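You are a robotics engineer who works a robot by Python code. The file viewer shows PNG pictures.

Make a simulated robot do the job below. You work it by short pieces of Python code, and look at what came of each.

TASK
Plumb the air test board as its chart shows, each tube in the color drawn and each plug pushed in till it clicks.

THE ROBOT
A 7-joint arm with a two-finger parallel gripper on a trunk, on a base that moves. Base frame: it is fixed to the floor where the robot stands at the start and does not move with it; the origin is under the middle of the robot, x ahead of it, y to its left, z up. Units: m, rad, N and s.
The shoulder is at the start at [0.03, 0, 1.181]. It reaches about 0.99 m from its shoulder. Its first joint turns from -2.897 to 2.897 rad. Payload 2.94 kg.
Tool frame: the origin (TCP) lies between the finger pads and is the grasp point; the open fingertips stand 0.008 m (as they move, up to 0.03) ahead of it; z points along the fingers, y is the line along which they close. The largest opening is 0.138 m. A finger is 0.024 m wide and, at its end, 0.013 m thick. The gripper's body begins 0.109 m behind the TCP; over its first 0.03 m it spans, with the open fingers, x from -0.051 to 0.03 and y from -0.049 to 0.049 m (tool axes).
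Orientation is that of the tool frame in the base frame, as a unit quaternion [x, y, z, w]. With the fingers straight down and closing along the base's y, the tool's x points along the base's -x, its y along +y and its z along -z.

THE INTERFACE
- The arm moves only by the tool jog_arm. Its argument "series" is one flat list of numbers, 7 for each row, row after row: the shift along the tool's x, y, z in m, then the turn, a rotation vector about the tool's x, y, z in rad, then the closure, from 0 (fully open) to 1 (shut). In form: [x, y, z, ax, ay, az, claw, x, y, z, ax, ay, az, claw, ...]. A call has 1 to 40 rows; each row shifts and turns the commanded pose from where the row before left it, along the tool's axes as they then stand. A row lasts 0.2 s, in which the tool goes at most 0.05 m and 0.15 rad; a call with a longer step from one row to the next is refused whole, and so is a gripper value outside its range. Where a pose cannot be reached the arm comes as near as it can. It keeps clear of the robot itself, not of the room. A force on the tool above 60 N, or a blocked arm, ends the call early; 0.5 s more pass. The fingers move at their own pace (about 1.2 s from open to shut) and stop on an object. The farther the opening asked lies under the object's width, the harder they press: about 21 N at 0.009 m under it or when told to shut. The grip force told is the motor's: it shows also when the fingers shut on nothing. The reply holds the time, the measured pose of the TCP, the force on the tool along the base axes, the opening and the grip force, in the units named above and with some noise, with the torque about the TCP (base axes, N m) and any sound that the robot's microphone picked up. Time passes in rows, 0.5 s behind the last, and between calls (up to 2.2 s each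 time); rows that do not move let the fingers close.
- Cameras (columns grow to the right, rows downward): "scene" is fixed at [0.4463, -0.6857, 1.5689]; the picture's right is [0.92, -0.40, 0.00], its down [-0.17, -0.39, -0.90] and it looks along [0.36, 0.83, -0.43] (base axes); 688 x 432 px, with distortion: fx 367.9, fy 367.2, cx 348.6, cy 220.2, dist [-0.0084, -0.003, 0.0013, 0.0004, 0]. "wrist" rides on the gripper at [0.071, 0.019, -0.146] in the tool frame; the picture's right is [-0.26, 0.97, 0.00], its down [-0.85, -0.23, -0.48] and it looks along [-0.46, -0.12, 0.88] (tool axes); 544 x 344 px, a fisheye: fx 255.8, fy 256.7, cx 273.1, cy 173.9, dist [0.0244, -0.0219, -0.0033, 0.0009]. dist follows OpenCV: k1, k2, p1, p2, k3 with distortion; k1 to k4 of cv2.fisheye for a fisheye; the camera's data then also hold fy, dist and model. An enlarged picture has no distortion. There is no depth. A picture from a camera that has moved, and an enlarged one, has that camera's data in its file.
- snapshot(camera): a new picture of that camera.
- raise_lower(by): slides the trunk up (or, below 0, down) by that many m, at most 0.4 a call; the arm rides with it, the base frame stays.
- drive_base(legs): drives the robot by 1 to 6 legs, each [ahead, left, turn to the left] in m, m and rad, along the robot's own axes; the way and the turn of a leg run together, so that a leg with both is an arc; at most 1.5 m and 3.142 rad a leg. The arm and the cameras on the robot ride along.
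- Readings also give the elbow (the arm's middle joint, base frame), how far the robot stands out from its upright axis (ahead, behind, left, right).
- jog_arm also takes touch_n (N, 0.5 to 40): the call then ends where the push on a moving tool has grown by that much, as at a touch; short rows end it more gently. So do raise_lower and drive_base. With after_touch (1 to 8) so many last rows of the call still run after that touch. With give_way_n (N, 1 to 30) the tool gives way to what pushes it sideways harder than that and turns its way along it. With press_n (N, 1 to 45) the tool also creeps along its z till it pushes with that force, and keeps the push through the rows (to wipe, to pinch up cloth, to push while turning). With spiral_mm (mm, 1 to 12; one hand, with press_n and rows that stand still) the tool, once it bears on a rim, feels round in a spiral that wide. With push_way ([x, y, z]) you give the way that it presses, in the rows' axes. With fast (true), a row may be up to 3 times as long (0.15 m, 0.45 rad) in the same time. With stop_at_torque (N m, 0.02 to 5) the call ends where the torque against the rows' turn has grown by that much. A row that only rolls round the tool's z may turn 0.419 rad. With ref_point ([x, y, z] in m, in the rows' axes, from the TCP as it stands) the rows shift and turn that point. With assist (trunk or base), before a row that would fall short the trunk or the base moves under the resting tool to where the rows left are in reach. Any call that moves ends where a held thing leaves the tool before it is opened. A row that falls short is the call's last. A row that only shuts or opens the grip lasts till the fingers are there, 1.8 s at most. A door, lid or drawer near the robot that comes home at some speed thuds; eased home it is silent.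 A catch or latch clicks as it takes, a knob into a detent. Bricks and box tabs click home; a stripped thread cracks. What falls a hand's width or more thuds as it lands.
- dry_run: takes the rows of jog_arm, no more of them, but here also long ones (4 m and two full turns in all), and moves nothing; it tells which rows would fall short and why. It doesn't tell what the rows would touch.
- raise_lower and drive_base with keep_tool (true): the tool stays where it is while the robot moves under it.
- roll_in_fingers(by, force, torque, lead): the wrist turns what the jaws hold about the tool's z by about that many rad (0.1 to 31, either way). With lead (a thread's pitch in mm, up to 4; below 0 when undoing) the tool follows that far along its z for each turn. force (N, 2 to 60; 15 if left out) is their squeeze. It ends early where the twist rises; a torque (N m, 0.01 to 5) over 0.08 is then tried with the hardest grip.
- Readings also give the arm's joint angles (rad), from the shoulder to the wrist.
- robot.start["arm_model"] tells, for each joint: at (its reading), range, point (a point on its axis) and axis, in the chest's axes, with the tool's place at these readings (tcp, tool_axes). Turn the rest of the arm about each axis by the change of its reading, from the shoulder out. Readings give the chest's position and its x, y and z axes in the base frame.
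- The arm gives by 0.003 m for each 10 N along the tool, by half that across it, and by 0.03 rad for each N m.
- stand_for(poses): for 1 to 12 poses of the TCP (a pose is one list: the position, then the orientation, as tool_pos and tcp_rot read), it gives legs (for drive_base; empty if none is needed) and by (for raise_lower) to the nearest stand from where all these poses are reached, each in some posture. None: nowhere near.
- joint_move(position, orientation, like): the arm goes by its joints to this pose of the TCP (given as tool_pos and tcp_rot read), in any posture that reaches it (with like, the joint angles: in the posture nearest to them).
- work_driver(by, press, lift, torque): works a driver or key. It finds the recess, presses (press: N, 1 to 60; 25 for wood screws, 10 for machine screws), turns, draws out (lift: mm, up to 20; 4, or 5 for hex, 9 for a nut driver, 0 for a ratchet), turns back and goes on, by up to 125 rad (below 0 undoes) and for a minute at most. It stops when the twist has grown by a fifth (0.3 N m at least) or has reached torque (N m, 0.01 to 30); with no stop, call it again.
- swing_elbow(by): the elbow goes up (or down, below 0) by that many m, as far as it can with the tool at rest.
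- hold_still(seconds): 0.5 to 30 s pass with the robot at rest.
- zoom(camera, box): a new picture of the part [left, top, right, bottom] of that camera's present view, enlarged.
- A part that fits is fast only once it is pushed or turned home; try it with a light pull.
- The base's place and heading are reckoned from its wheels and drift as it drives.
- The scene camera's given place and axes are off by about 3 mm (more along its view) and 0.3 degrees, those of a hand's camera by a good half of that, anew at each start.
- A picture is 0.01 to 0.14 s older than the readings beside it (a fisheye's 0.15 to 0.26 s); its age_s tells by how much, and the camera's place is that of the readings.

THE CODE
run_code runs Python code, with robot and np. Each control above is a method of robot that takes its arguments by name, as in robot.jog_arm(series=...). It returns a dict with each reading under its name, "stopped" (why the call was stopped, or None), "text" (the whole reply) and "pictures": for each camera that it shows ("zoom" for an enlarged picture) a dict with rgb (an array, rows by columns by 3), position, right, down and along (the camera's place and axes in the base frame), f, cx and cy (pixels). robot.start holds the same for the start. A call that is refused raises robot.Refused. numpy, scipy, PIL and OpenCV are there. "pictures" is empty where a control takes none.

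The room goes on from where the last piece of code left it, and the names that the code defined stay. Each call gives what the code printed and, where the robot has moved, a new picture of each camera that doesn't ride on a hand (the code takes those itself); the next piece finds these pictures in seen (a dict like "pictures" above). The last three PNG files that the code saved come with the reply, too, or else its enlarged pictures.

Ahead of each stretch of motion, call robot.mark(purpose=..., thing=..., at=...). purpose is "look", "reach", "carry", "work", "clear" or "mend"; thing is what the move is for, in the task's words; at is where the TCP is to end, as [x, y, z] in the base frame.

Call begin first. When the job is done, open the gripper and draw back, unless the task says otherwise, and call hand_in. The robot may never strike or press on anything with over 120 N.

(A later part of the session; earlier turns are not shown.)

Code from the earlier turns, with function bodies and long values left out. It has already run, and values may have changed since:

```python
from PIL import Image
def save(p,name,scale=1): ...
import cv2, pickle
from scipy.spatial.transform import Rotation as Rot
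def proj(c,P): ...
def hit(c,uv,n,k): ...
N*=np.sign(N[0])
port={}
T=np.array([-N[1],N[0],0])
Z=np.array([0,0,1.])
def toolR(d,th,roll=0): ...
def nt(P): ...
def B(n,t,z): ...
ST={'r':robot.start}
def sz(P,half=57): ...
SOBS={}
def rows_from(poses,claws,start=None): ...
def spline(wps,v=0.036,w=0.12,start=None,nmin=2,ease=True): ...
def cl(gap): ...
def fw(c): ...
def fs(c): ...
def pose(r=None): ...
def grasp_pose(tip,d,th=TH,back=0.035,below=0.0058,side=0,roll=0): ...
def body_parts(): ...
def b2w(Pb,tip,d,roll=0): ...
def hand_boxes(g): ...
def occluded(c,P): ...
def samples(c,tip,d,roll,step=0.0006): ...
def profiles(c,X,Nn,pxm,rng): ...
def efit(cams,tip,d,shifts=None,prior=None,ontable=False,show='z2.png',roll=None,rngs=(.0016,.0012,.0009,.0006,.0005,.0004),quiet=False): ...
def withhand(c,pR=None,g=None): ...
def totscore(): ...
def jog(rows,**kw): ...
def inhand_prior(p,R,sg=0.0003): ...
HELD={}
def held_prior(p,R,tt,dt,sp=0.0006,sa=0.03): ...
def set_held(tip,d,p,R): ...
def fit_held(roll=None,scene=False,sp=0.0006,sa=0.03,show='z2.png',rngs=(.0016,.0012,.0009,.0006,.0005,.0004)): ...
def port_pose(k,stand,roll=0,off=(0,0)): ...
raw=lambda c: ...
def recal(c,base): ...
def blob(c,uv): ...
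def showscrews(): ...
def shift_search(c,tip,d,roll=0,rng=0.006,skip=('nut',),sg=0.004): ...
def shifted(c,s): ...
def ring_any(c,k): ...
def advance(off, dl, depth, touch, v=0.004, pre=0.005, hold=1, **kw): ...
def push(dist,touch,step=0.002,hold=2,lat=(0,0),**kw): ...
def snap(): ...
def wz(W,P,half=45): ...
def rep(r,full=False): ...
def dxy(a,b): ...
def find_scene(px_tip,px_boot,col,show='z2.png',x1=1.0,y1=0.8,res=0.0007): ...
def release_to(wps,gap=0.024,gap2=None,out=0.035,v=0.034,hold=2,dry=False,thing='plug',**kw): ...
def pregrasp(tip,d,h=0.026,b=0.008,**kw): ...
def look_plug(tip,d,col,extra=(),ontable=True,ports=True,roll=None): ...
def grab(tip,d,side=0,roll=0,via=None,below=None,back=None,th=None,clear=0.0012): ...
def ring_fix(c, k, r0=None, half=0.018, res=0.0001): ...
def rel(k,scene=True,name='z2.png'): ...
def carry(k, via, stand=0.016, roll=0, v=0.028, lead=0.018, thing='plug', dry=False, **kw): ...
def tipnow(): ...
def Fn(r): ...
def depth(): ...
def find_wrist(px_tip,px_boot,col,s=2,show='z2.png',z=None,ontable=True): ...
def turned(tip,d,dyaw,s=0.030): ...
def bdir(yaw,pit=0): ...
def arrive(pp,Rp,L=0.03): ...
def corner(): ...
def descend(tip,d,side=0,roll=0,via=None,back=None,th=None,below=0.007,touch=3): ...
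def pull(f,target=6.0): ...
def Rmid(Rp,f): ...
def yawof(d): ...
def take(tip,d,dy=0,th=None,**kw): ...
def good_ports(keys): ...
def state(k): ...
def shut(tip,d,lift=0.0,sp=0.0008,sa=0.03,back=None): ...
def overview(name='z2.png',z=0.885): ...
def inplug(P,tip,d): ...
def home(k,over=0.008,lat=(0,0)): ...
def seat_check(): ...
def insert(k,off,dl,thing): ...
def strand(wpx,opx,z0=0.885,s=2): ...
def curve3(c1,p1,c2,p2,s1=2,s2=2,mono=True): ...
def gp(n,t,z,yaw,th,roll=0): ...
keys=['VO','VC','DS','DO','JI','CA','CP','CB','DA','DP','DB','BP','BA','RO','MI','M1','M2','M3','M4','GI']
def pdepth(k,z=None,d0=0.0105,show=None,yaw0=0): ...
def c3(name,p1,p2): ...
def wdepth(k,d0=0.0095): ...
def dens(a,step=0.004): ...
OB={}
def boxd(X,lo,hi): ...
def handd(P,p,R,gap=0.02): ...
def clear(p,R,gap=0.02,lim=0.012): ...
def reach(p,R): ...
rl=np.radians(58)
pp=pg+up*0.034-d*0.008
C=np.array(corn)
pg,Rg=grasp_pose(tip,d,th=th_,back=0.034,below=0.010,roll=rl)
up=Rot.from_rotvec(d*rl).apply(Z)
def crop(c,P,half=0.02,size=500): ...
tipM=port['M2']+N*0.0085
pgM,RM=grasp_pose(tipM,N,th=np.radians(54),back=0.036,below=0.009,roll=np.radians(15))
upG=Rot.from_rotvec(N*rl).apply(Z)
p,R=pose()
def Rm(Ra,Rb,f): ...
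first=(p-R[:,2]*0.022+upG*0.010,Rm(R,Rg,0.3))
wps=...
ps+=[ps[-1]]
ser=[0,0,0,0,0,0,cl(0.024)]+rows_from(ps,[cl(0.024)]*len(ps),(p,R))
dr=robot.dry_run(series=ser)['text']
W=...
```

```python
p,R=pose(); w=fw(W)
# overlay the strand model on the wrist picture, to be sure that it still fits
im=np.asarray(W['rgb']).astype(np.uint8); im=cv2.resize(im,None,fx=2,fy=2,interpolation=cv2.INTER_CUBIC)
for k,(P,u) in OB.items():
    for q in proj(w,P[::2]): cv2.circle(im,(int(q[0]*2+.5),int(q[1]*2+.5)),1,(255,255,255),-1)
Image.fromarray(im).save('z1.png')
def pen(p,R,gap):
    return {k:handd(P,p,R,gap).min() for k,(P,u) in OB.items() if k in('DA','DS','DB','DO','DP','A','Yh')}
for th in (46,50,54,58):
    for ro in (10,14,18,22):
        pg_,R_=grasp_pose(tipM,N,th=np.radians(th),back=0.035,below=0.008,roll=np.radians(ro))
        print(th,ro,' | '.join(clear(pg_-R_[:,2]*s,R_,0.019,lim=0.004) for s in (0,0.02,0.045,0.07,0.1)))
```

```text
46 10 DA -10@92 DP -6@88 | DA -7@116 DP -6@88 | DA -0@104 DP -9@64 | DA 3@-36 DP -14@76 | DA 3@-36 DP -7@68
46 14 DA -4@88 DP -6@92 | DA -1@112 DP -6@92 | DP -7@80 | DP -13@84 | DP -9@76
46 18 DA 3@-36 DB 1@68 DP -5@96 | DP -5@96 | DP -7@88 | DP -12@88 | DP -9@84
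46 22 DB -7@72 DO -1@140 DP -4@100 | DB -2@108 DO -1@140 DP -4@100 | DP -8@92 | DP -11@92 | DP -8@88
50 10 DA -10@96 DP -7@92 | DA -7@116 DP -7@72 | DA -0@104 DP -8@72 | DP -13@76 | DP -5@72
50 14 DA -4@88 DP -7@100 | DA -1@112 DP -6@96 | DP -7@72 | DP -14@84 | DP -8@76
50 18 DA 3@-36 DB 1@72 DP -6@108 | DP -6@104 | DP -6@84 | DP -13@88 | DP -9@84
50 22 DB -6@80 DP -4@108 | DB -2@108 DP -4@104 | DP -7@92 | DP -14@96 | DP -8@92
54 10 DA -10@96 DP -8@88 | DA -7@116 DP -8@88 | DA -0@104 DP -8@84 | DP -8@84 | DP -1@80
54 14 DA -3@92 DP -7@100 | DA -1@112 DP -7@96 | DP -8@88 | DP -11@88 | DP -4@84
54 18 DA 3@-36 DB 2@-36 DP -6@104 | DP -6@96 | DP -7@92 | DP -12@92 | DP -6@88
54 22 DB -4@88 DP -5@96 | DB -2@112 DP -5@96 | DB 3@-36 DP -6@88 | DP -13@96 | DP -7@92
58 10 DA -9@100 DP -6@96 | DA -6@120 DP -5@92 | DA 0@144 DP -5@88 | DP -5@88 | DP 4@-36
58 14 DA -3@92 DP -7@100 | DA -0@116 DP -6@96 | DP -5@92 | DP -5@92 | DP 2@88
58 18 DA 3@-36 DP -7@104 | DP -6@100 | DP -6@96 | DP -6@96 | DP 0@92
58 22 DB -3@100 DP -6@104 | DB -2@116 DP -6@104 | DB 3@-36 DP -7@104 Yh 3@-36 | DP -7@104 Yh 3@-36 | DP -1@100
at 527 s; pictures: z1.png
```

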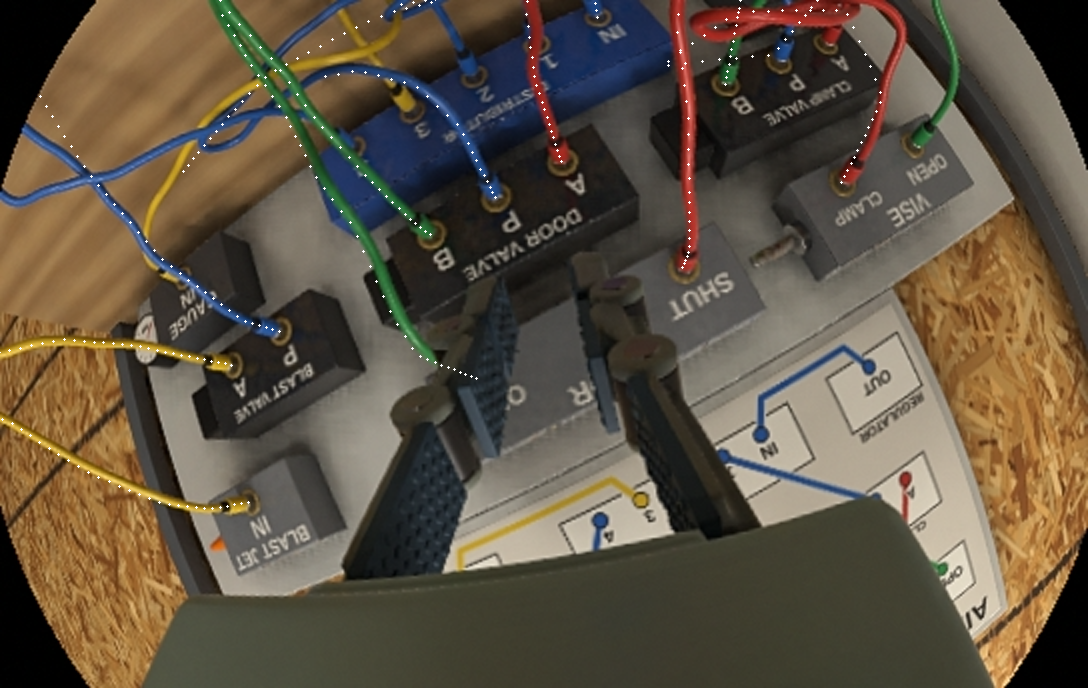

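```python
thM=np.radians(58); roM=np.radians(14)
pgM,RM=grasp_pose(tipM,N,th=thM,back=0.031,below=0.008,roll=roM); print(nt(pgM))
for s in (0,0.015,0.03,0.05,0.07,0.09,0.11,0.13):
    print(s,nt(pgM-RM[:,2]*s).round(3),' | '.join(clear(pgM-RM[:,2]*s+T*o,RM,0.019,lim=0.006) for o in (0,0.006,0.012,0.018,0.024)))
    X=(OB['DP'][0]-(pgM-RM[:,2]*s))@RM; j=np.argmin(abs(X[:,0])); print('     DP crosses finger plane at y,z',(X[j,1:]*1000).round(0))
```

```text
[0.8494 0.206  0.951 ]
0 [0.849 0.206 0.951] DA -4@88 DP -5@96 | DA -9@96 DP -4@92 | DA -14@100 DP -3@92 | DA -19@108 DP 0@92 | DA -22@120 DP 4@-36
     DP crosses finger plane at y,z [-44. -87.]
0.015 [0.837 0.204 0.959] DA -2@104 DP -6@96 | DA -7@112 DP -4@92 | DA -12@116 DP -1@92 | DA -17@120 DP 2@-36 | DA -21@124
     DP crosses finger plane at y,z [-44. -72.]
0.03 [0.824 0.202 0.966] DA 2@120 DP -5@92 | DA -4@124 DP -3@92 | DA -8@128 DP -1@88 | DA -13@136 DP 4@-36 | DA -18@140
     DP crosses finger plane at y,z [-44. -57.]
0.05 [0.807 0.2   0.977] DP -7@92 | DA 1@108 DP -4@88 | DA -4@112 DP -0@84 | DA -8@152 DP 4@-36 | DA -13@160
     DP crosses finger plane at y,z [-44. -37.]
0.07 [0.79  0.197 0.987] DP -7@92 | DA 5@-36 DP -4@88 | DA -0@108 DP -0@84 | DA -5@112 DP 4@-36 | DA -7@124
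     DP crosses finger plane at y,z [-44. -17.]
0.09 [0.773 0.194 0.997] DP -5@88 | DP -4@88 | DA 2@-36 DP -0@84 | DA -3@104 DP 4@-36 | DA -6@124
     DP crosses finger plane at y,z [-44.   3.]
0.11 [0.756 0.192 1.008] DP 0@88 | DP 4@-36 | DA 2@-36 | DA -3@104 | DA -7@116
     DP crosses finger plane at y,z [-44.  23.]
0.13 [0.739 0.189 1.018]  |  | DA 3@-36 | DA -3@104 | DA -7@116
     DP crosses finger plane at y,z [-44.  43.]
at 527 s; pictures: none, as the robot has not moved
```

```python
roM=np.radians(15); pgM,RM=grasp_pose(tipM,N,th=thM,back=0.031,below=0.008,roll=roM); zM=RM[:,2]
p,R=pose()
wps=[(B(0.737,0.196,1.09),RM),(pgM-zM*0.118+T*0.011+Z*0.008,RM),(pgM-zM*0.08+T*0.012,RM),(pgM-zM*0.05+T*0.008,RM),(pgM-zM*0.030+T*0.003,RM)]
ps1=spline(wps,v=0.018,start=(p,R)); ps1+=[ps1[-1]]
for i,(p_,R_) in enumerate(ps1): print(i,nt(p_).round(3),clear(p_,R_,0.019,lim=0.008))
ser=rows_from(ps1,[cl(0.019)]*len(ps1),(p,R))
print(robot.dry_run(series=ser+rows_from([(pgM,RM),(pgM+N*0.009,RM)],[cl(0.019)]*2,ps1[-1]))['text'])
```

```text
0 [0.735 0.18  1.165] 
1 [0.736 0.183 1.152] 
2 [0.736 0.188 1.135] 
3 [0.736 0.191 1.118] 
4 [0.737 0.194 1.101] 
5 [0.737 0.197 1.084] 
6 [0.739 0.198 1.066] 
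7 [0.742 0.199 1.048] DA 3@-36
8 [0.746 0.2   1.031] DA 2@104
9 [0.751 0.201 1.017] DA 2@-36 DP 5@-36
10 [0.762 0.204 1.005] DA 3@-36 DP 6@-36
11 [0.778 0.206 0.994] DA 4@-36 DP -0@84
12 [0.793 0.207 0.985] DA 2@-36 DP -1@88 Yh 7@-36
13 [0.808 0.207 0.976] DA 1@108 DP -3@88
14 [0.819 0.205 0.969] DA 1@128 DP -4@92
15 [0.824 0.205 0.966] DA 1@124 DP -4@92
16 [0.824 0.205 0.966] DA 1@124 DP -4@92
every row is in reach
at 527 s; pictures: scene
```

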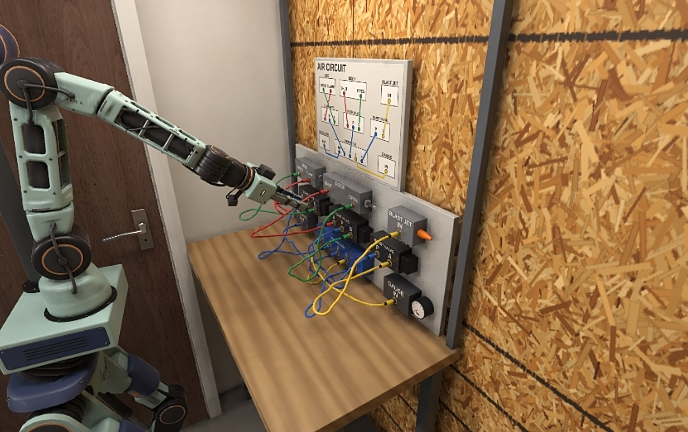

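```python
robot.mark(purpose='mend',thing='blue plug in distributor 2, 1 mm proud',at=[float(a) for a in ps1[-1][0]])
ST['claw']=cl(0.019); r=rep(robot.jog_arm(series=ser))
p,R=pose(); w=withhand(fw(wz(ST['W'],tipM-N*.025,45)),(p,R)); save(ST['W'],'z1.png',2)
ow=ring_fix(w,'M2'); print(None if ow is None else (nt(ow['P']),nt(port['M2']),ow['n'],ow['r']))
tip,d=efit([w],tipM,N,prior=held_prior(p,R,R.T@(tipM-p),R.T@N,0.002,0.03),shifts=[.00005]); HELD['roll']=ST['fit'][0][5]
print('in tool',(R.T@(tip-p)*1000).round(1),R.T@d)
save(sz(B(0.78,0.2,1.0),70),'z3.png',1.3)
```

```text
t 530.9 nt [0.8253 0.2062 0.9664] dr [ 0.3 -0.9 -1.2] F [-0.7 -0.2 -1.1] gap 0.0192 gf 0.0 q [-0.3   0.73 -0.35  2.06  2.62  0.77 -2.38] elb [0.44 0.25 1.41]
(array([0.891 , 0.2106, 0.9332]), array([0.891 , 0.2104, 0.9335]), 43, np.float64(0.008766637232173006))
tip nt [0.8992 0.2146 0.935 ] yaw -0.2 pitch -0.1 roll 77 low 0.9288 sd [1.9 0.4 0.5] [1.1 1.2] sh [-0.  0.] score 24/162
in tool [-11.3  -0.5  79.9] [-0.5259 -0.0098  0.8505]
at 531 s; pictures: scene, z1.png, z2.png, z3.png
```

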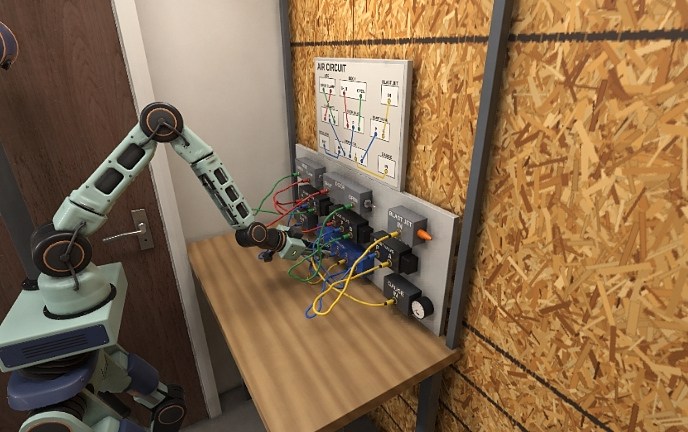

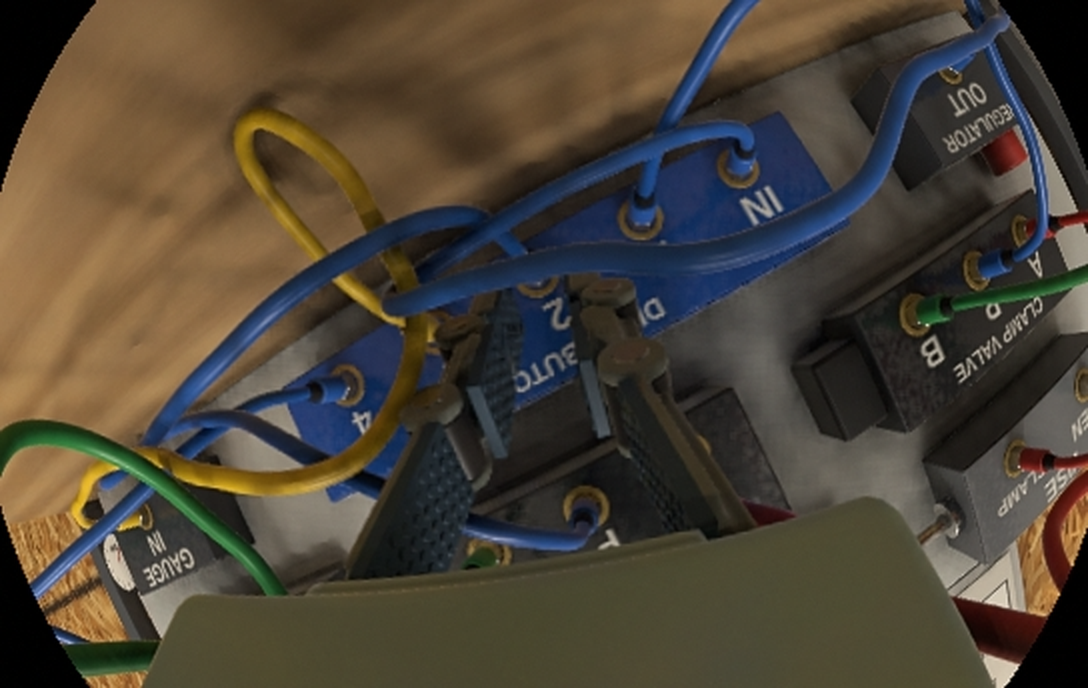

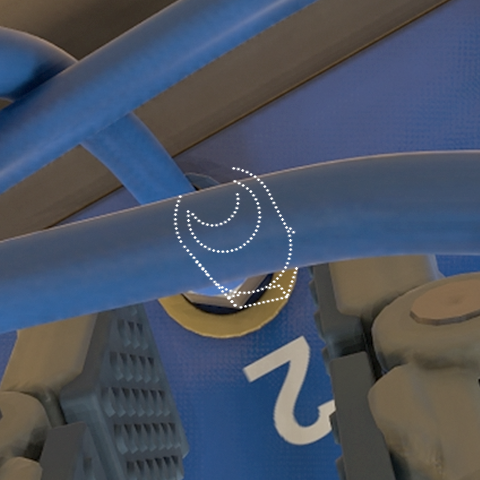

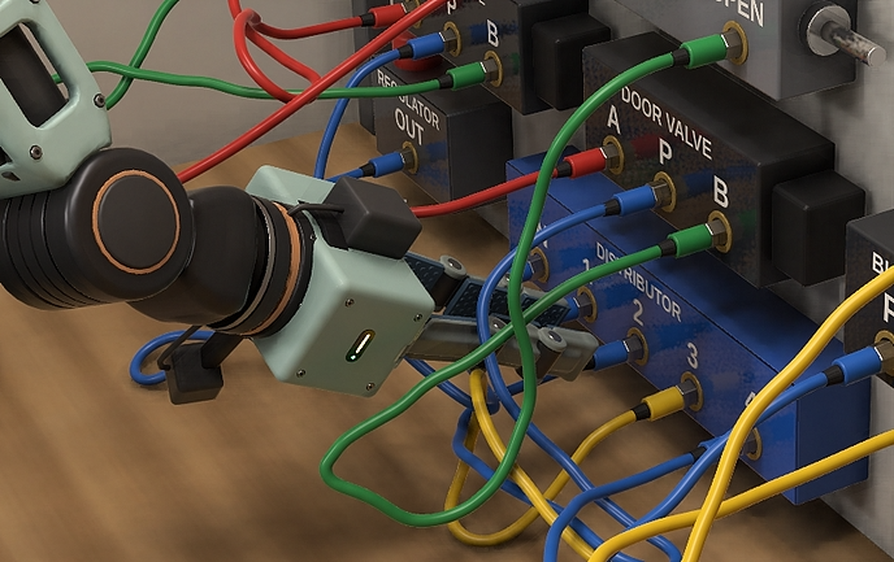

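```python
tip=ow['P']+N*0.0085; d=N.copy(); PM2=ow['P'].copy()
pg,Rg=grasp_pose(tip,d,th=thM,back=0.031,below=0.008,roll=roM)
robot.mark(purpose='mend',thing='blue plug in distributor 2, 1 mm proud',at=[float(a) for a in pg])
r,e=descend(tip,d,roll=roM,via=[-zM*0.016+T*0.0005],back=0.031,th=thM,below=0.008,touch=4)
p,R=pose(); w=withhand(fw(wz(ST['W'],tip-d*.025,45)),(p,R)); save(ST['W'],'z1.png',2)
ow=ring_fix(w,'M2'); print(None if ow is None else (nt(ow['P']),ow['n'],ow['r'],'in tool',(R.T@(ow['P']+N*0.0085-p)*1000).round(1)))
tip2,d2=efit([w],tip,d,prior=held_prior(p,R,R.T@(tip-p),R.T@d,0.001,0.02),shifts=[.00005]); HELD['roll']=ST['fit'][0][5]
print('in tool',(R.T@(tip2-p)*1000).round(1),R.T@d2)
save(sz(port['M2']-N*0.03,30),'z3.png',1.2)
```

```text
t 533.0 nt [0.8482 0.2049 0.9508] dr [0.1 0.  0.3] F [-0.7 -0.2 -0.4] gap 0.0192 gf 0.2 q [-0.3   0.8  -0.34  1.96  2.62  0.74 -2.35] elb [0.46 0.26 1.39]
corner z 0.9256 err [-0.3  0.9  1.3]
None
tip nt [0.8999 0.2103 0.9327] yaw -1.1 pitch -0.8 roll -5 low 0.9266 sd [0.9 0.3 0.4] [1.  0.9] sh [ 0. -0.] score 59/135
in tool [-11.4   0.3  53.9] [-0.5231 -0.0261  0.8519]
at 533 s; pictures: scene, z1.png, z2.png, z3.png
```

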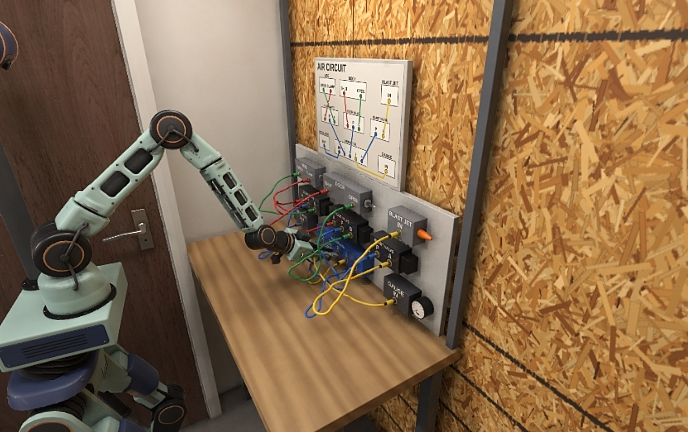

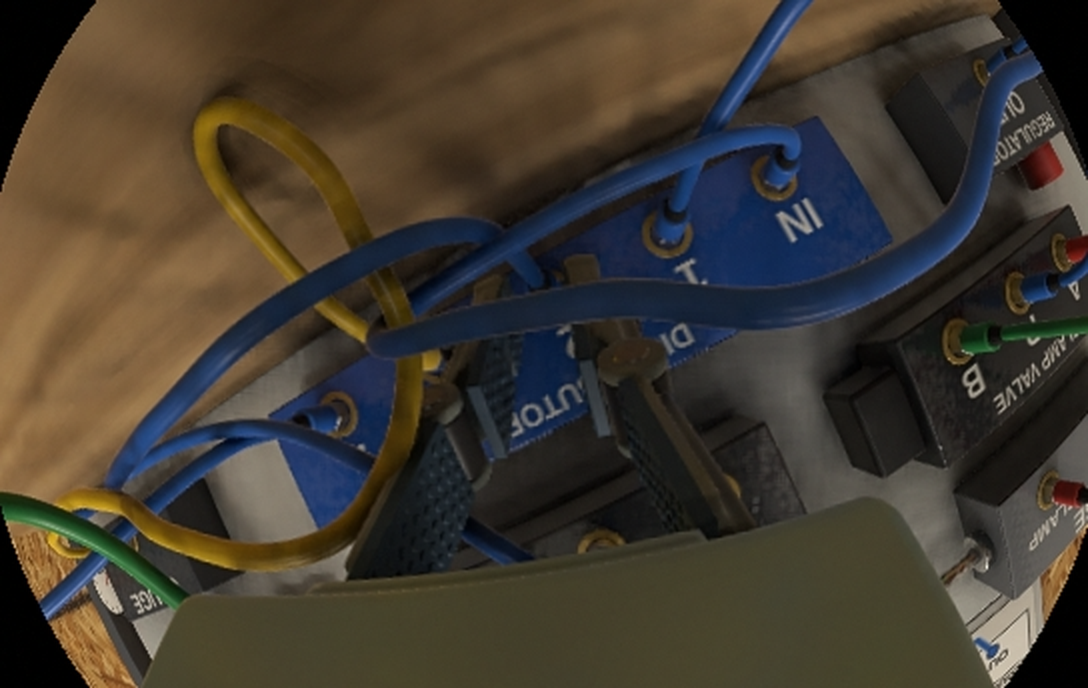

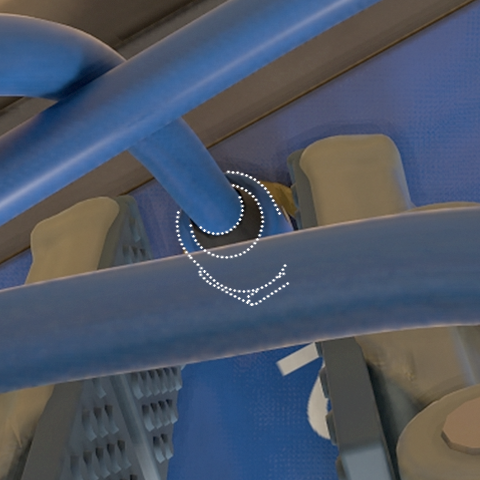

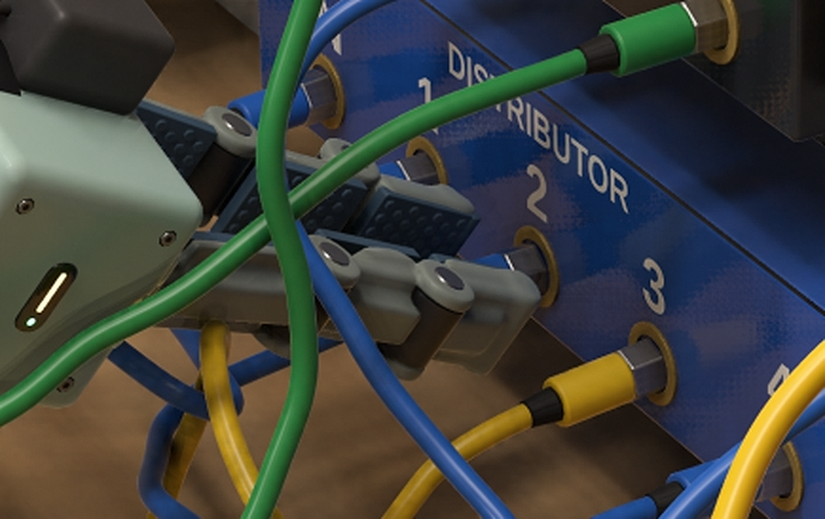

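```python
Pc2=port['M2']-N*0.008; cA=fs(sz(port['M2']-N*0.012,14))
r=jog([[0,0,0,0,0,0,1.0]]); p,R=pose()
HELD['t']=R.T@(PM2+N*0.0087-p); HELD['t'][1]=0; HELD['d']=R.T@N; ST['P0']=tipnow()-N*0.0087
if 0.0115<r['finger_gap']<0.0142:
    robot.mark(purpose='work',thing='blue plug in distributor 2: press home',at=[float(a) for a in p+N*0.001])
    a=R.T@N*0.003
    r=jog([[*a,0,0,0,1]]*3+[[0,0,0,0,0,0,1]]*2,touch_n=24); print((depth()*1000).round(1),'moment',nt(np.array(r['moment'])))
cB=fs(sz(port['M2']-N*0.012,14))
Image.fromarray(np.hstack([crop(cA,Pc2),crop(cB,Pc2)])).save('z1.png')
```

```text
t 533.8 nt [0.8478 0.2049 0.9511] dr [ 0.3  0.7 -0.1] F [-0.9 -0.   0.1] gap 0.0122 gf 21.2 q [-0.3   0.8  -0.34  1.96  2.61  0.74 -2.35] elb [0.46 0.26 1.39]
t 535.0 nt [0.8501 0.2041 0.9504] dr [ 0.4 -0.9  0.1] F [-17.1   1.3   2. ] gap 0.0122 gf 20.8 q [-0.27  0.8  -0.32  1.95  2.59  0.71 -2.34] elb [0.46 0.25 1.39]
[10.8 -0.6 -1.4] moment [0.1014 0.1365 0.08  ]
at 535 s; pictures: scene, z1.png
```

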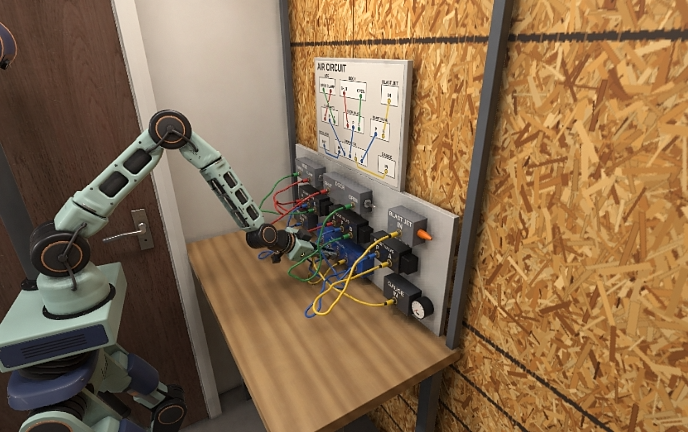

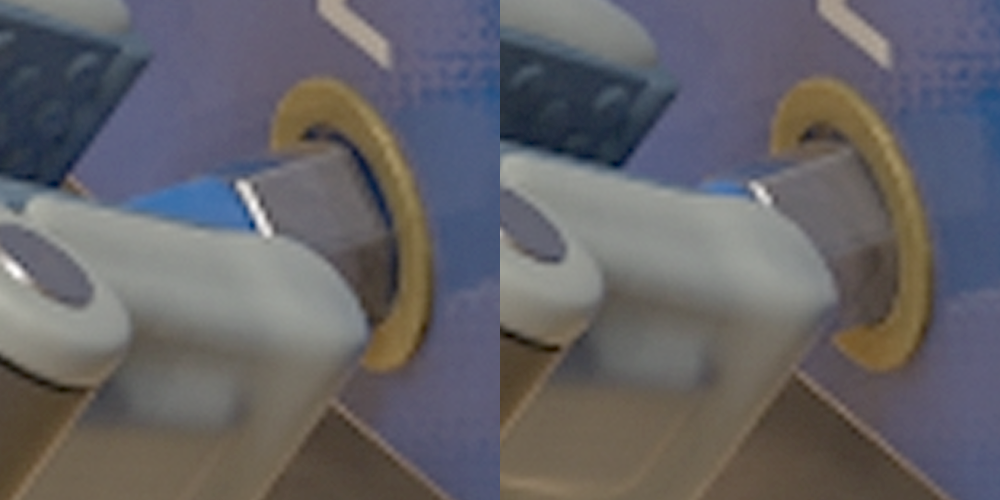

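```python
r=pull(Fn(ST['r']),6.0); print('moment',nt(np.array(r['moment'])))
cC=fs(sz(port['M2']-N*0.012,14))
Image.fromarray(np.hstack([crop(cB,Pc2),crop(cC,Pc2)])).save('z1.png')
_=pdepth('GI',d0=0.0095)
```

```text
t 535.9 nt [0.8498 0.2044 0.9503] dr [ 0.3 -1.1 -0.2] F [ 4.2  0.1 -0.2] gap 0.0122 gf 20.8 q [-0.28  0.8  -0.33  1.96  2.62  0.74 -2.36] elb [0.45 0.25 1.39]
tip-port [10.8 -0.4 -0.8]
moment [ 0.0148 -0.1033 -0.03  ]
GI depth 9.6 yaw -2.5 pitch -0.9 score 160
at 536 s; pictures: scene, z1.png
```

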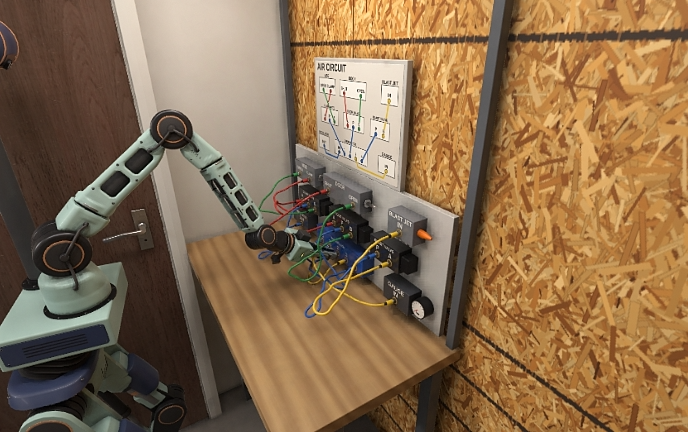

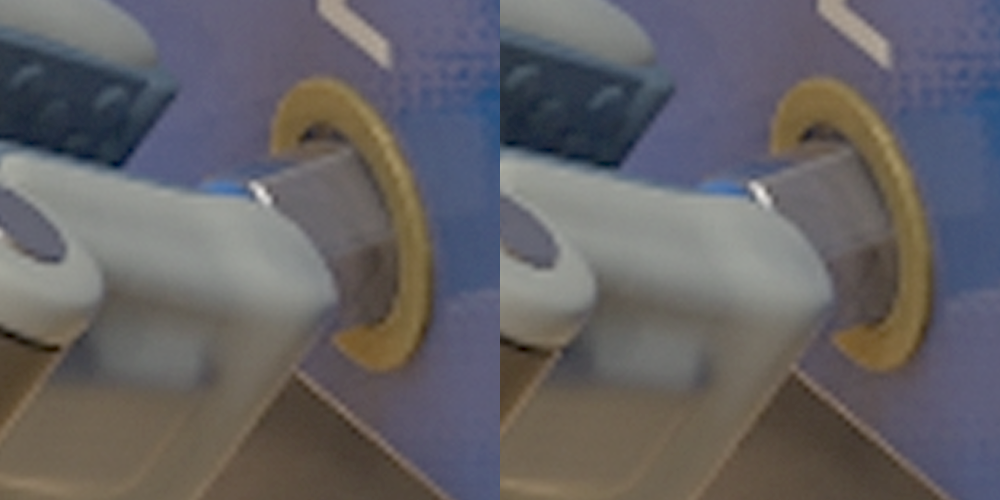

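```python
p,R=pose()
Rend=toolR(N,np.radians(32),0)
wps=[(pgM-zM*0.028+T*0.002,RM),(pgM-zM*0.05+T*0.008,RM),(pgM-zM*0.08+T*0.012,RM),(pgM-zM*0.118+T*0.011+Z*0.008,RM),(B(0.737,0.196,1.09),RM)]
ps=spline(wps,v=0.022,start=(p,R)); n1=len(ps)
ps+=spline([(B(0.725,0.20,1.17),Rm(RM,Rend,0.25)),(B(0.68,0.25,1.27),Rend)],v=0.032,start=ps[-1]); ps+=[ps[-1]]*3
cs=[cl(0.019) if nt(a[0])[2]<1.19 else 0.0 for a in ps]
for i,(p_,R_) in enumerate(ps): print(i,nt(p_).round(3),round(cs[i],2),clear(p_,R_,0.138*(1-cs[i]),lim=0.008))
ser=[0,0,0,0,0,0,cl(0.019)]+rows_from(ps,cs,(p,R))
dr=robot.dry_run(series=ser)['text']; print(dr)
if 'every row is in reach' in dr:
    robot.mark(purpose='clear',thing='blue plug in distributor 2; hand clear of the board',at=[float(a) for a in ps[-1][0]])
    ST['claw']=0.0; r=rep(robot.jog_arm(series=ser))
    W=ST['W']; save(W,'z1.png',2)
    for k in keys:
        try: _=pdepth(k,d0=0.0095)
        except Exception as e: print(k,'scene failed')
        try: wdepth(k)
        except Exception as e: print(k,'wrist failed')
    save(sz(B(0.80,0.17,1.02),150),'z2.png',1.8)
```

```text
0 [0.844 0.204 0.954] 0.86 DA -0@96 DB 8@-36 DP -4@92
1 [0.83  0.203 0.963] 0.86 DA 1@112 DP -7@96
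2 [0.812 0.206 0.973] 0.86 DA 1@140 DP -3@88
3 [0.794 0.207 0.984] 0.86 DA 2@116 DP -1@88 Yh 7@-36
4 [0.776 0.206 0.996] 0.86 DA 3@-36 DP -0@84
5 [0.758 0.203 1.009] 0.86 DA 3@-36 DP 7@-36
6 [0.748 0.2   1.024] 0.86 DA 2@-36 DP 7@-36
7 [0.742 0.198 1.043] 0.86 DA 2@116
8 [0.739 0.197 1.064] 0.86 
9 [0.737 0.196 1.081] 0.86 
10 [0.737 0.196 1.09 ] 0.86 
11 [0.736 0.196 1.1  ] 0.86 
12 [0.734 0.197 1.122] 0.86 
13 [0.729 0.198 1.149] 0.86 
14 [0.724 0.201 1.175] 0.86 
15 [0.716 0.207 1.2  ] 0.0 
16 [0.706 0.217 1.224] 0.0 
17 [0.695 0.232 1.247] 0.0 
18 [0.685 0.244 1.263] 0.0 
19 [0.68 0.25 1.27] 0.0 
20 [0.68 0.25 1.27] 0.0 
21 [0.68 0.25 1.27] 0.0 
22 [0.68 0.25 1.27] 0.0 
every row is in reach
t 541.8 nt [0.6767 0.2532 1.2707] dr [-0.9  0.8  0.5] F [-0.2 -0.2  0.2] gap 0.1375 gf 0.1 q [-0.3  -0.08 -0.07  1.81 -0.07  0.85  0.11] elb [0.18 0.23 1.52]
VO depth 9.1 yaw 3.5 pitch 0.3 score 140
VO no ring
VC depth 9.3 yaw 0.7 pitch 2.6 score 142
VC no ring
DS depth 9.4 yaw 1.4 pitch 1.6 score 143
DS depth 9.4 yaw -0.6 pitch 1.3 n 65
DO depth 9.5 yaw 2.3 pitch 0.1 score 149
DO depth 9.2 yaw -0.4 pitch 0.2 n 59
JI depth 9.3 yaw 2.2 pitch -0.0 score 156
JI depth 9.4 yaw -1.3 pitch -0.0 n 39
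CA depth 8.4 yaw 5.0 pitch -2.9 score 117
CA depth 9.4 yaw 1.5 pitch -2.8 n 68
CP depth 8.9 yaw 3.9 pitch 1.0 score 138
CP depth 9.4 yaw 0.8 pitch 1.2 n 66
CB depth 9.0 yaw 3.4 pitch 0.3 score 144
CB depth 10.3 yaw -0.1 pitch 2.2 n 66
DA depth 9.7 yaw 3.6 pitch 0.1 score 157
DA depth 9.2 yaw 0.9 pitch -0.3 n 66
DP depth 9.5 yaw -0.7 pitch -0.4 score 126
DP depth 9.0 yaw -4.0 pitch -0.5 n 66
DB depth 9.6 yaw 2.9 pitch 0.1 score 160
DB depth 9.4 yaw -0.5 pitch 0.1 n 67
BP depth 9.6 yaw 2.3 pitch 2.3 score 126
BP depth 9.1 yaw -0.6 pitch 1.6 n 24
BA depth 9.4 yaw 1.8 pitch 0.5 score 158
BA depth 9.1 yaw -2.1 pitch 0.4 n 67
RO depth 8.8 yaw 3.1 pitch -1.9 score 50
RO no ring
MI depth 9.8 yaw 2.0 pitch 0.6 score 68
MI depth 10.4 yaw 0.5 pitch 3.4 n 63
M1 depth 9.4 yaw 1.9 pitch -0.6 score 124
M1 depth 9.2 yaw -0.6 pitch -2.2 n 74
M2 depth 9.2 yaw 4.1 pitch -0.0 score 130
M2 depth 9.2 yaw 1.0 pitch -0.4 n 46
M3 depth 9.4 yaw 2.1 pitch 3.0 score 157
M3 depth 10.7 yaw 1.1 pitch 5.9 n 67
M4 depth 9.0 yaw 4.9 pitch -4.2 score 99
M4 depth 9.2 yaw 2.4 pitch -4.0 n 81
GI depth 9.6 yaw -2.5 pitch -1.0 score 161
GI depth 9.4 yaw -4.2 pitch -1.7 n 38
at 542 s; pictures: scene, z1.png, z2.png
```

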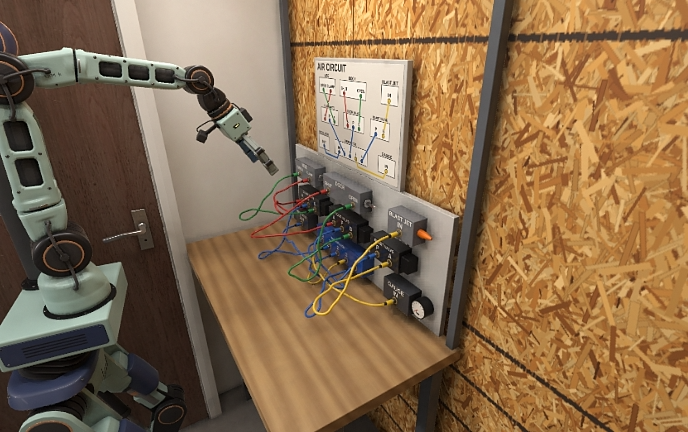

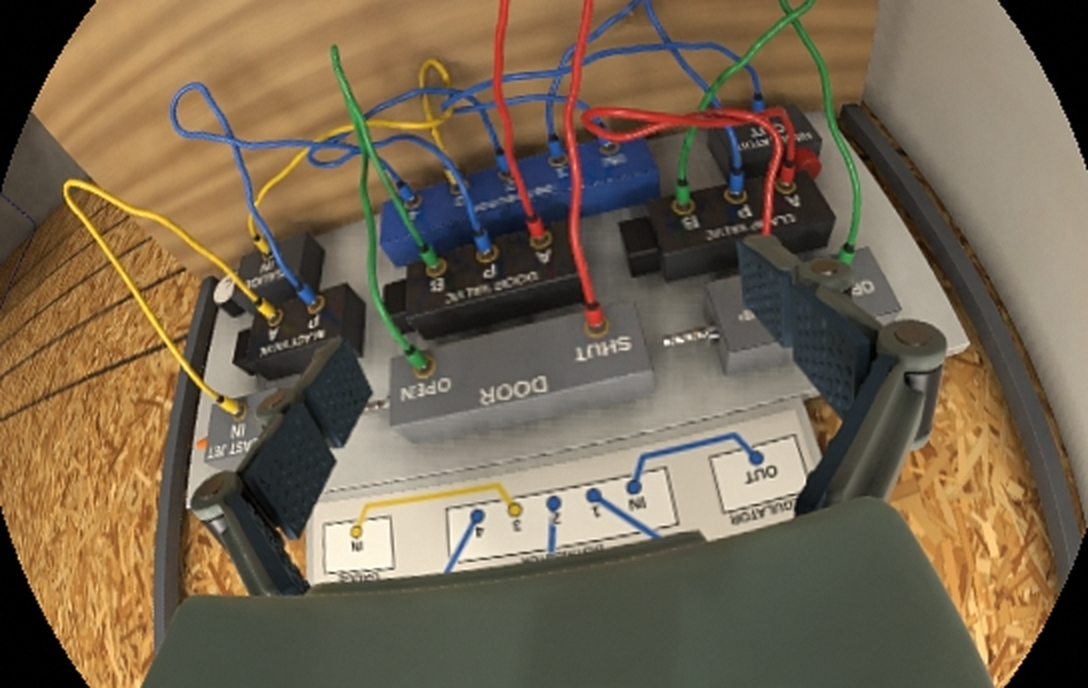

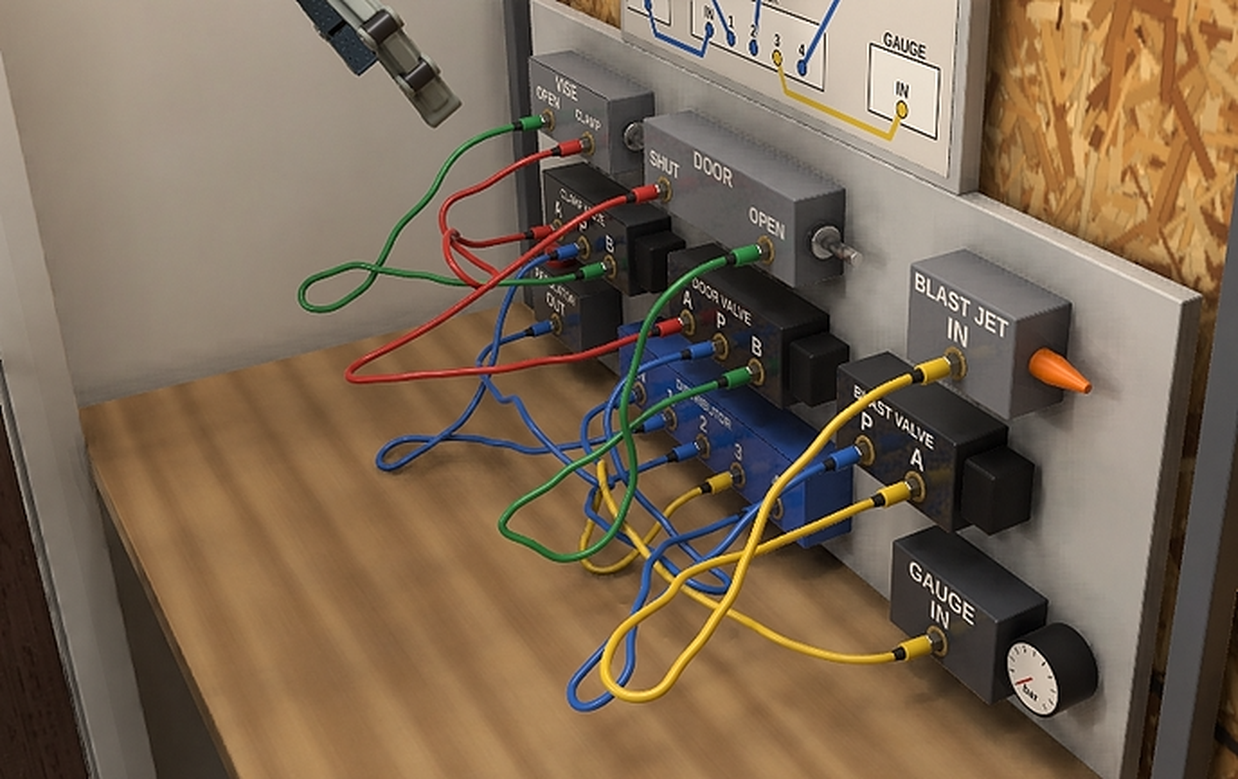

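```python
from PIL import ImageDraw
ims=[]
for k in keys:
    c=fs(sz(port[k]-N*0.012,14)); im=Image.fromarray(crop(c,port[k]-N*0.008,half=0.02,size=240)); ImageDraw.Draw(im).text((4,4),k,fill=(255,255,255)); ims.append(np.asarray(im))
Image.fromarray(np.vstack([np.hstack(ims[i:i+5]) for i in range(0,20,5)])).save('z1.png')
ims=[]
for k in ['CA','CP','CB','M4','MI','M2']:
    c=fw(wz(W,port[k]-N*0.012,18)); u=proj(c,port[k]-N*0.008)[0]; pxm=np.linalg.norm(proj(c,port[k]-N*0.008+T*0.001)[0]-u)*1000; kk=400/(0.04*pxm)
    M=np.array([[kk,0,200-kk*u[0]],[0,kk,200-kk*u[1]]]); a=cv2.warpAffine(np.asarray(c['rgb']).astype(np.uint8),M,(400,400),flags=cv2.INTER_CUBIC); im=Image.fromarray((255*(a/255.)**0.6).astype(np.uint8)); ImageDraw.Draw(im).text((4,4),k,fill=(255,255,255)); ims.append(np.asarray(im))
Image.fromarray(np.vstack([np.hstack(ims[i:i+3]) for i in (0,3)])).save('z2.png')
z=robot.zoom(camera='scene',box=[300,50,420,195])['pictures']['zoom']; save(z,'z3.png',1.6)
```

```text
at 542 s; pictures: z1.png, z2.png, z3.png
```

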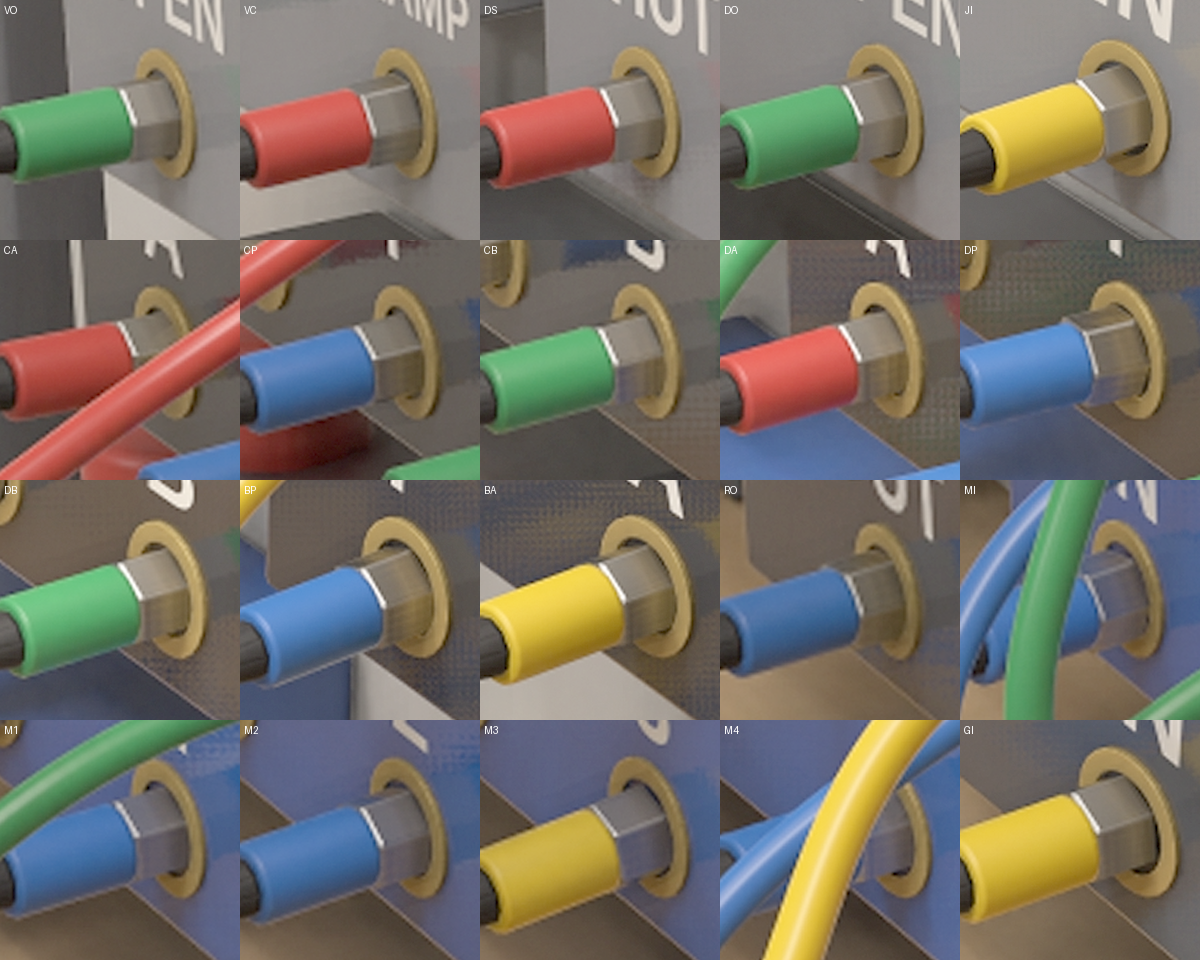

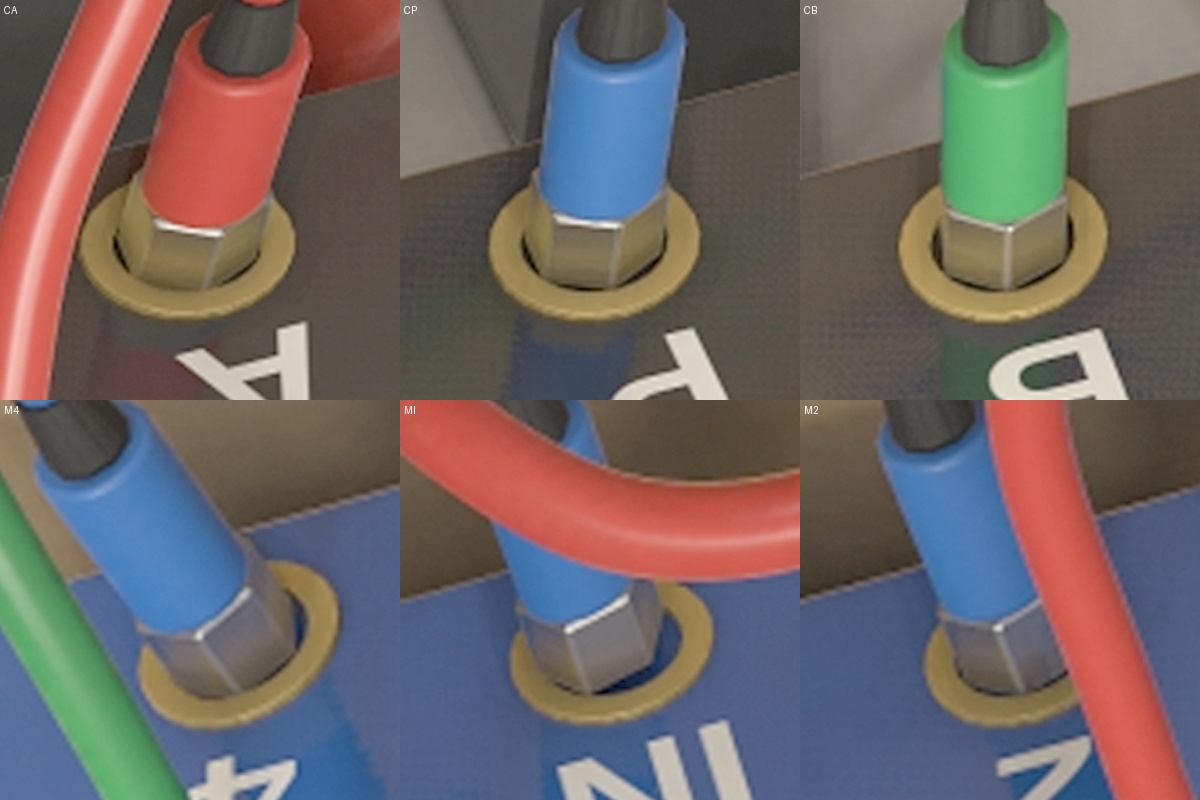

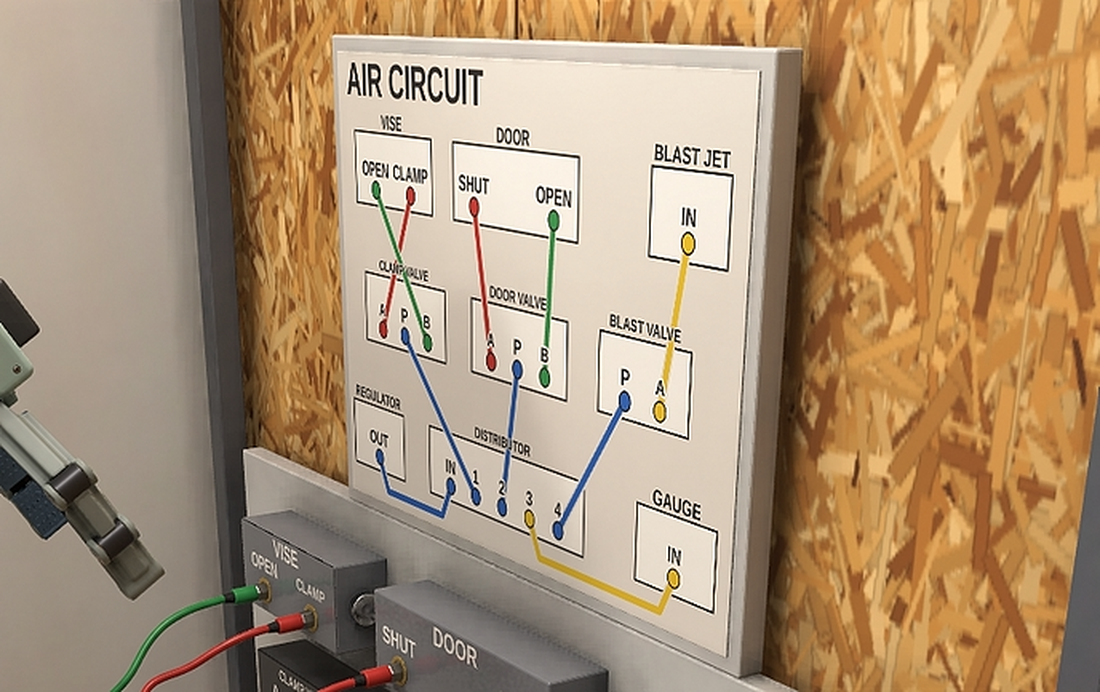

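```python
def two(k,show=None):
    cw=fw(wz(W,port[k]-N*0.015,18)); cs=fs(sz(port[k]-N*0.015,20)); o=ring_fix(cw,k)
    if o is None: print(k,'no ring'); return
    P0=o['P']; c0,uv0=SOBS[k]; Ps=hit(fs(c0),uv0,N,port[k]@N)
    cs2=dict(cs); cs2['position']=np.array(cs['position'])+(P0-Ps)
    best=None
    for dd in (0.008,0.0095):
        for ot in (0,-0.001):
            t,d=efit([cw,cs2],P0+N*dd+T*ot,N,shifts=[1e-5,1e-5],show=None,quiet=True,rngs=(.0012,.001,.0007,.0005,.0004)); x,D,e=ST['fit']
            sc=sum((a[4]*np.exp(-0.5*(b/0.00015)**2)).sum() for a,b in zip(D,e))
            if best is None or sc>best[0]: best=(sc,t,d,x[5])
    sc,t,d,rl_=best
    if show: efit([cw,cs2],t,d,shifts=[1e-5,1e-5],show=show,quiet=True,roll=rl_,rngs=(.0004,))
    print(k,'tip-port',(nt(t-P0)*1000).round(1),'at mouth',(nt(t-d*((t-P0)@N)/(d@N)-P0)*1000).round(1)[1:],'yaw %.1f pitch %.1f score %.0f'%(yawof(d),np.degrees(np.arcsin(d[2])),sc))
for k in keys: two(k,show={'MI':'z1.png','GI':'z2.png','M3':'z3.png'}.get(k))
```

```text
VO no ring
VC no ring
DS tip-port [ 9.9 -0.1 -0.2] at mouth [ 0.  -0.5] yaw -0.5 pitch 1.5 score 291
DO tip-port [10.  -0.  -0.1] at mouth [-0.1 -0.2] yaw 0.2 pitch 0.7 score 278
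JI tip-port [10.1  0.  -0. ] at mouth [-0.1 -0.2] yaw 0.5 pitch 0.8 score 292
CA tip-port [10.4  0.6 -1.1] at mouth [ 0.4 -0.7] yaw 1.3 pitch -2.5 score 272
CP tip-port [10.   0.4 -0.5] at mouth [ 0.3 -0.7] yaw 0.8 pitch 1.4 score 271
CB tip-port [ 9.8  0.3 -0.5] at mouth [ 0.2 -0.6] yaw 0.6 pitch 0.7 score 289
DA tip-port [10.2  0.1 -0.6] at mouth [-0.1 -0.6] yaw 1.1 pitch 0.2 score 288
DP tip-port [10.  -0.2 -0.5] at mouth [ 0.3 -0.5] yaw -3.3 pitch 0.2 score 273
DB tip-port [10.3  0.1 -0.5] at mouth [ 0.  -0.6] yaw 0.2 pitch 0.6 score 308
BP tip-port [10.1 -0.  -0.3] at mouth [-0.1 -0.7] yaw 0.8 pitch 2.4 score 280
BA tip-port [10.2  0.  -0.2] at mouth [ 0.  -0.5] yaw -0.1 pitch 1.4 score 297
RO no ring
MI tip-port [ 8.9 -0.8 -0.1] at mouth [-1.2  0.1] yaw 2.9 pitch -0.8 score 140
M1 tip-port [10.   0.  -0.6] at mouth [ 0.1 -0.5] yaw -0.4 pitch -0.6 score 249
M2 tip-port [10.   0.2 -0.7] at mouth [-0.1 -0.7] yaw 1.4 pitch 0.4 score 246
M3 tip-port [9.9 0.1 0.1] at mouth [-0.  -0.5] yaw 0.7 pitch 3.5 score 251
M4 tip-port [ 9.6  0.1 -0.6] at mouth [-0.3 -0. ] yaw 2.6 pitch -3.3 score 245
GI tip-port [ 9.8 -1.5  0.5] at mouth [-0.7  0.5] yaw -4.5 pitch 0.0 score 289
at 542 s; pictures: z1.png, z3.png, z2.png
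```

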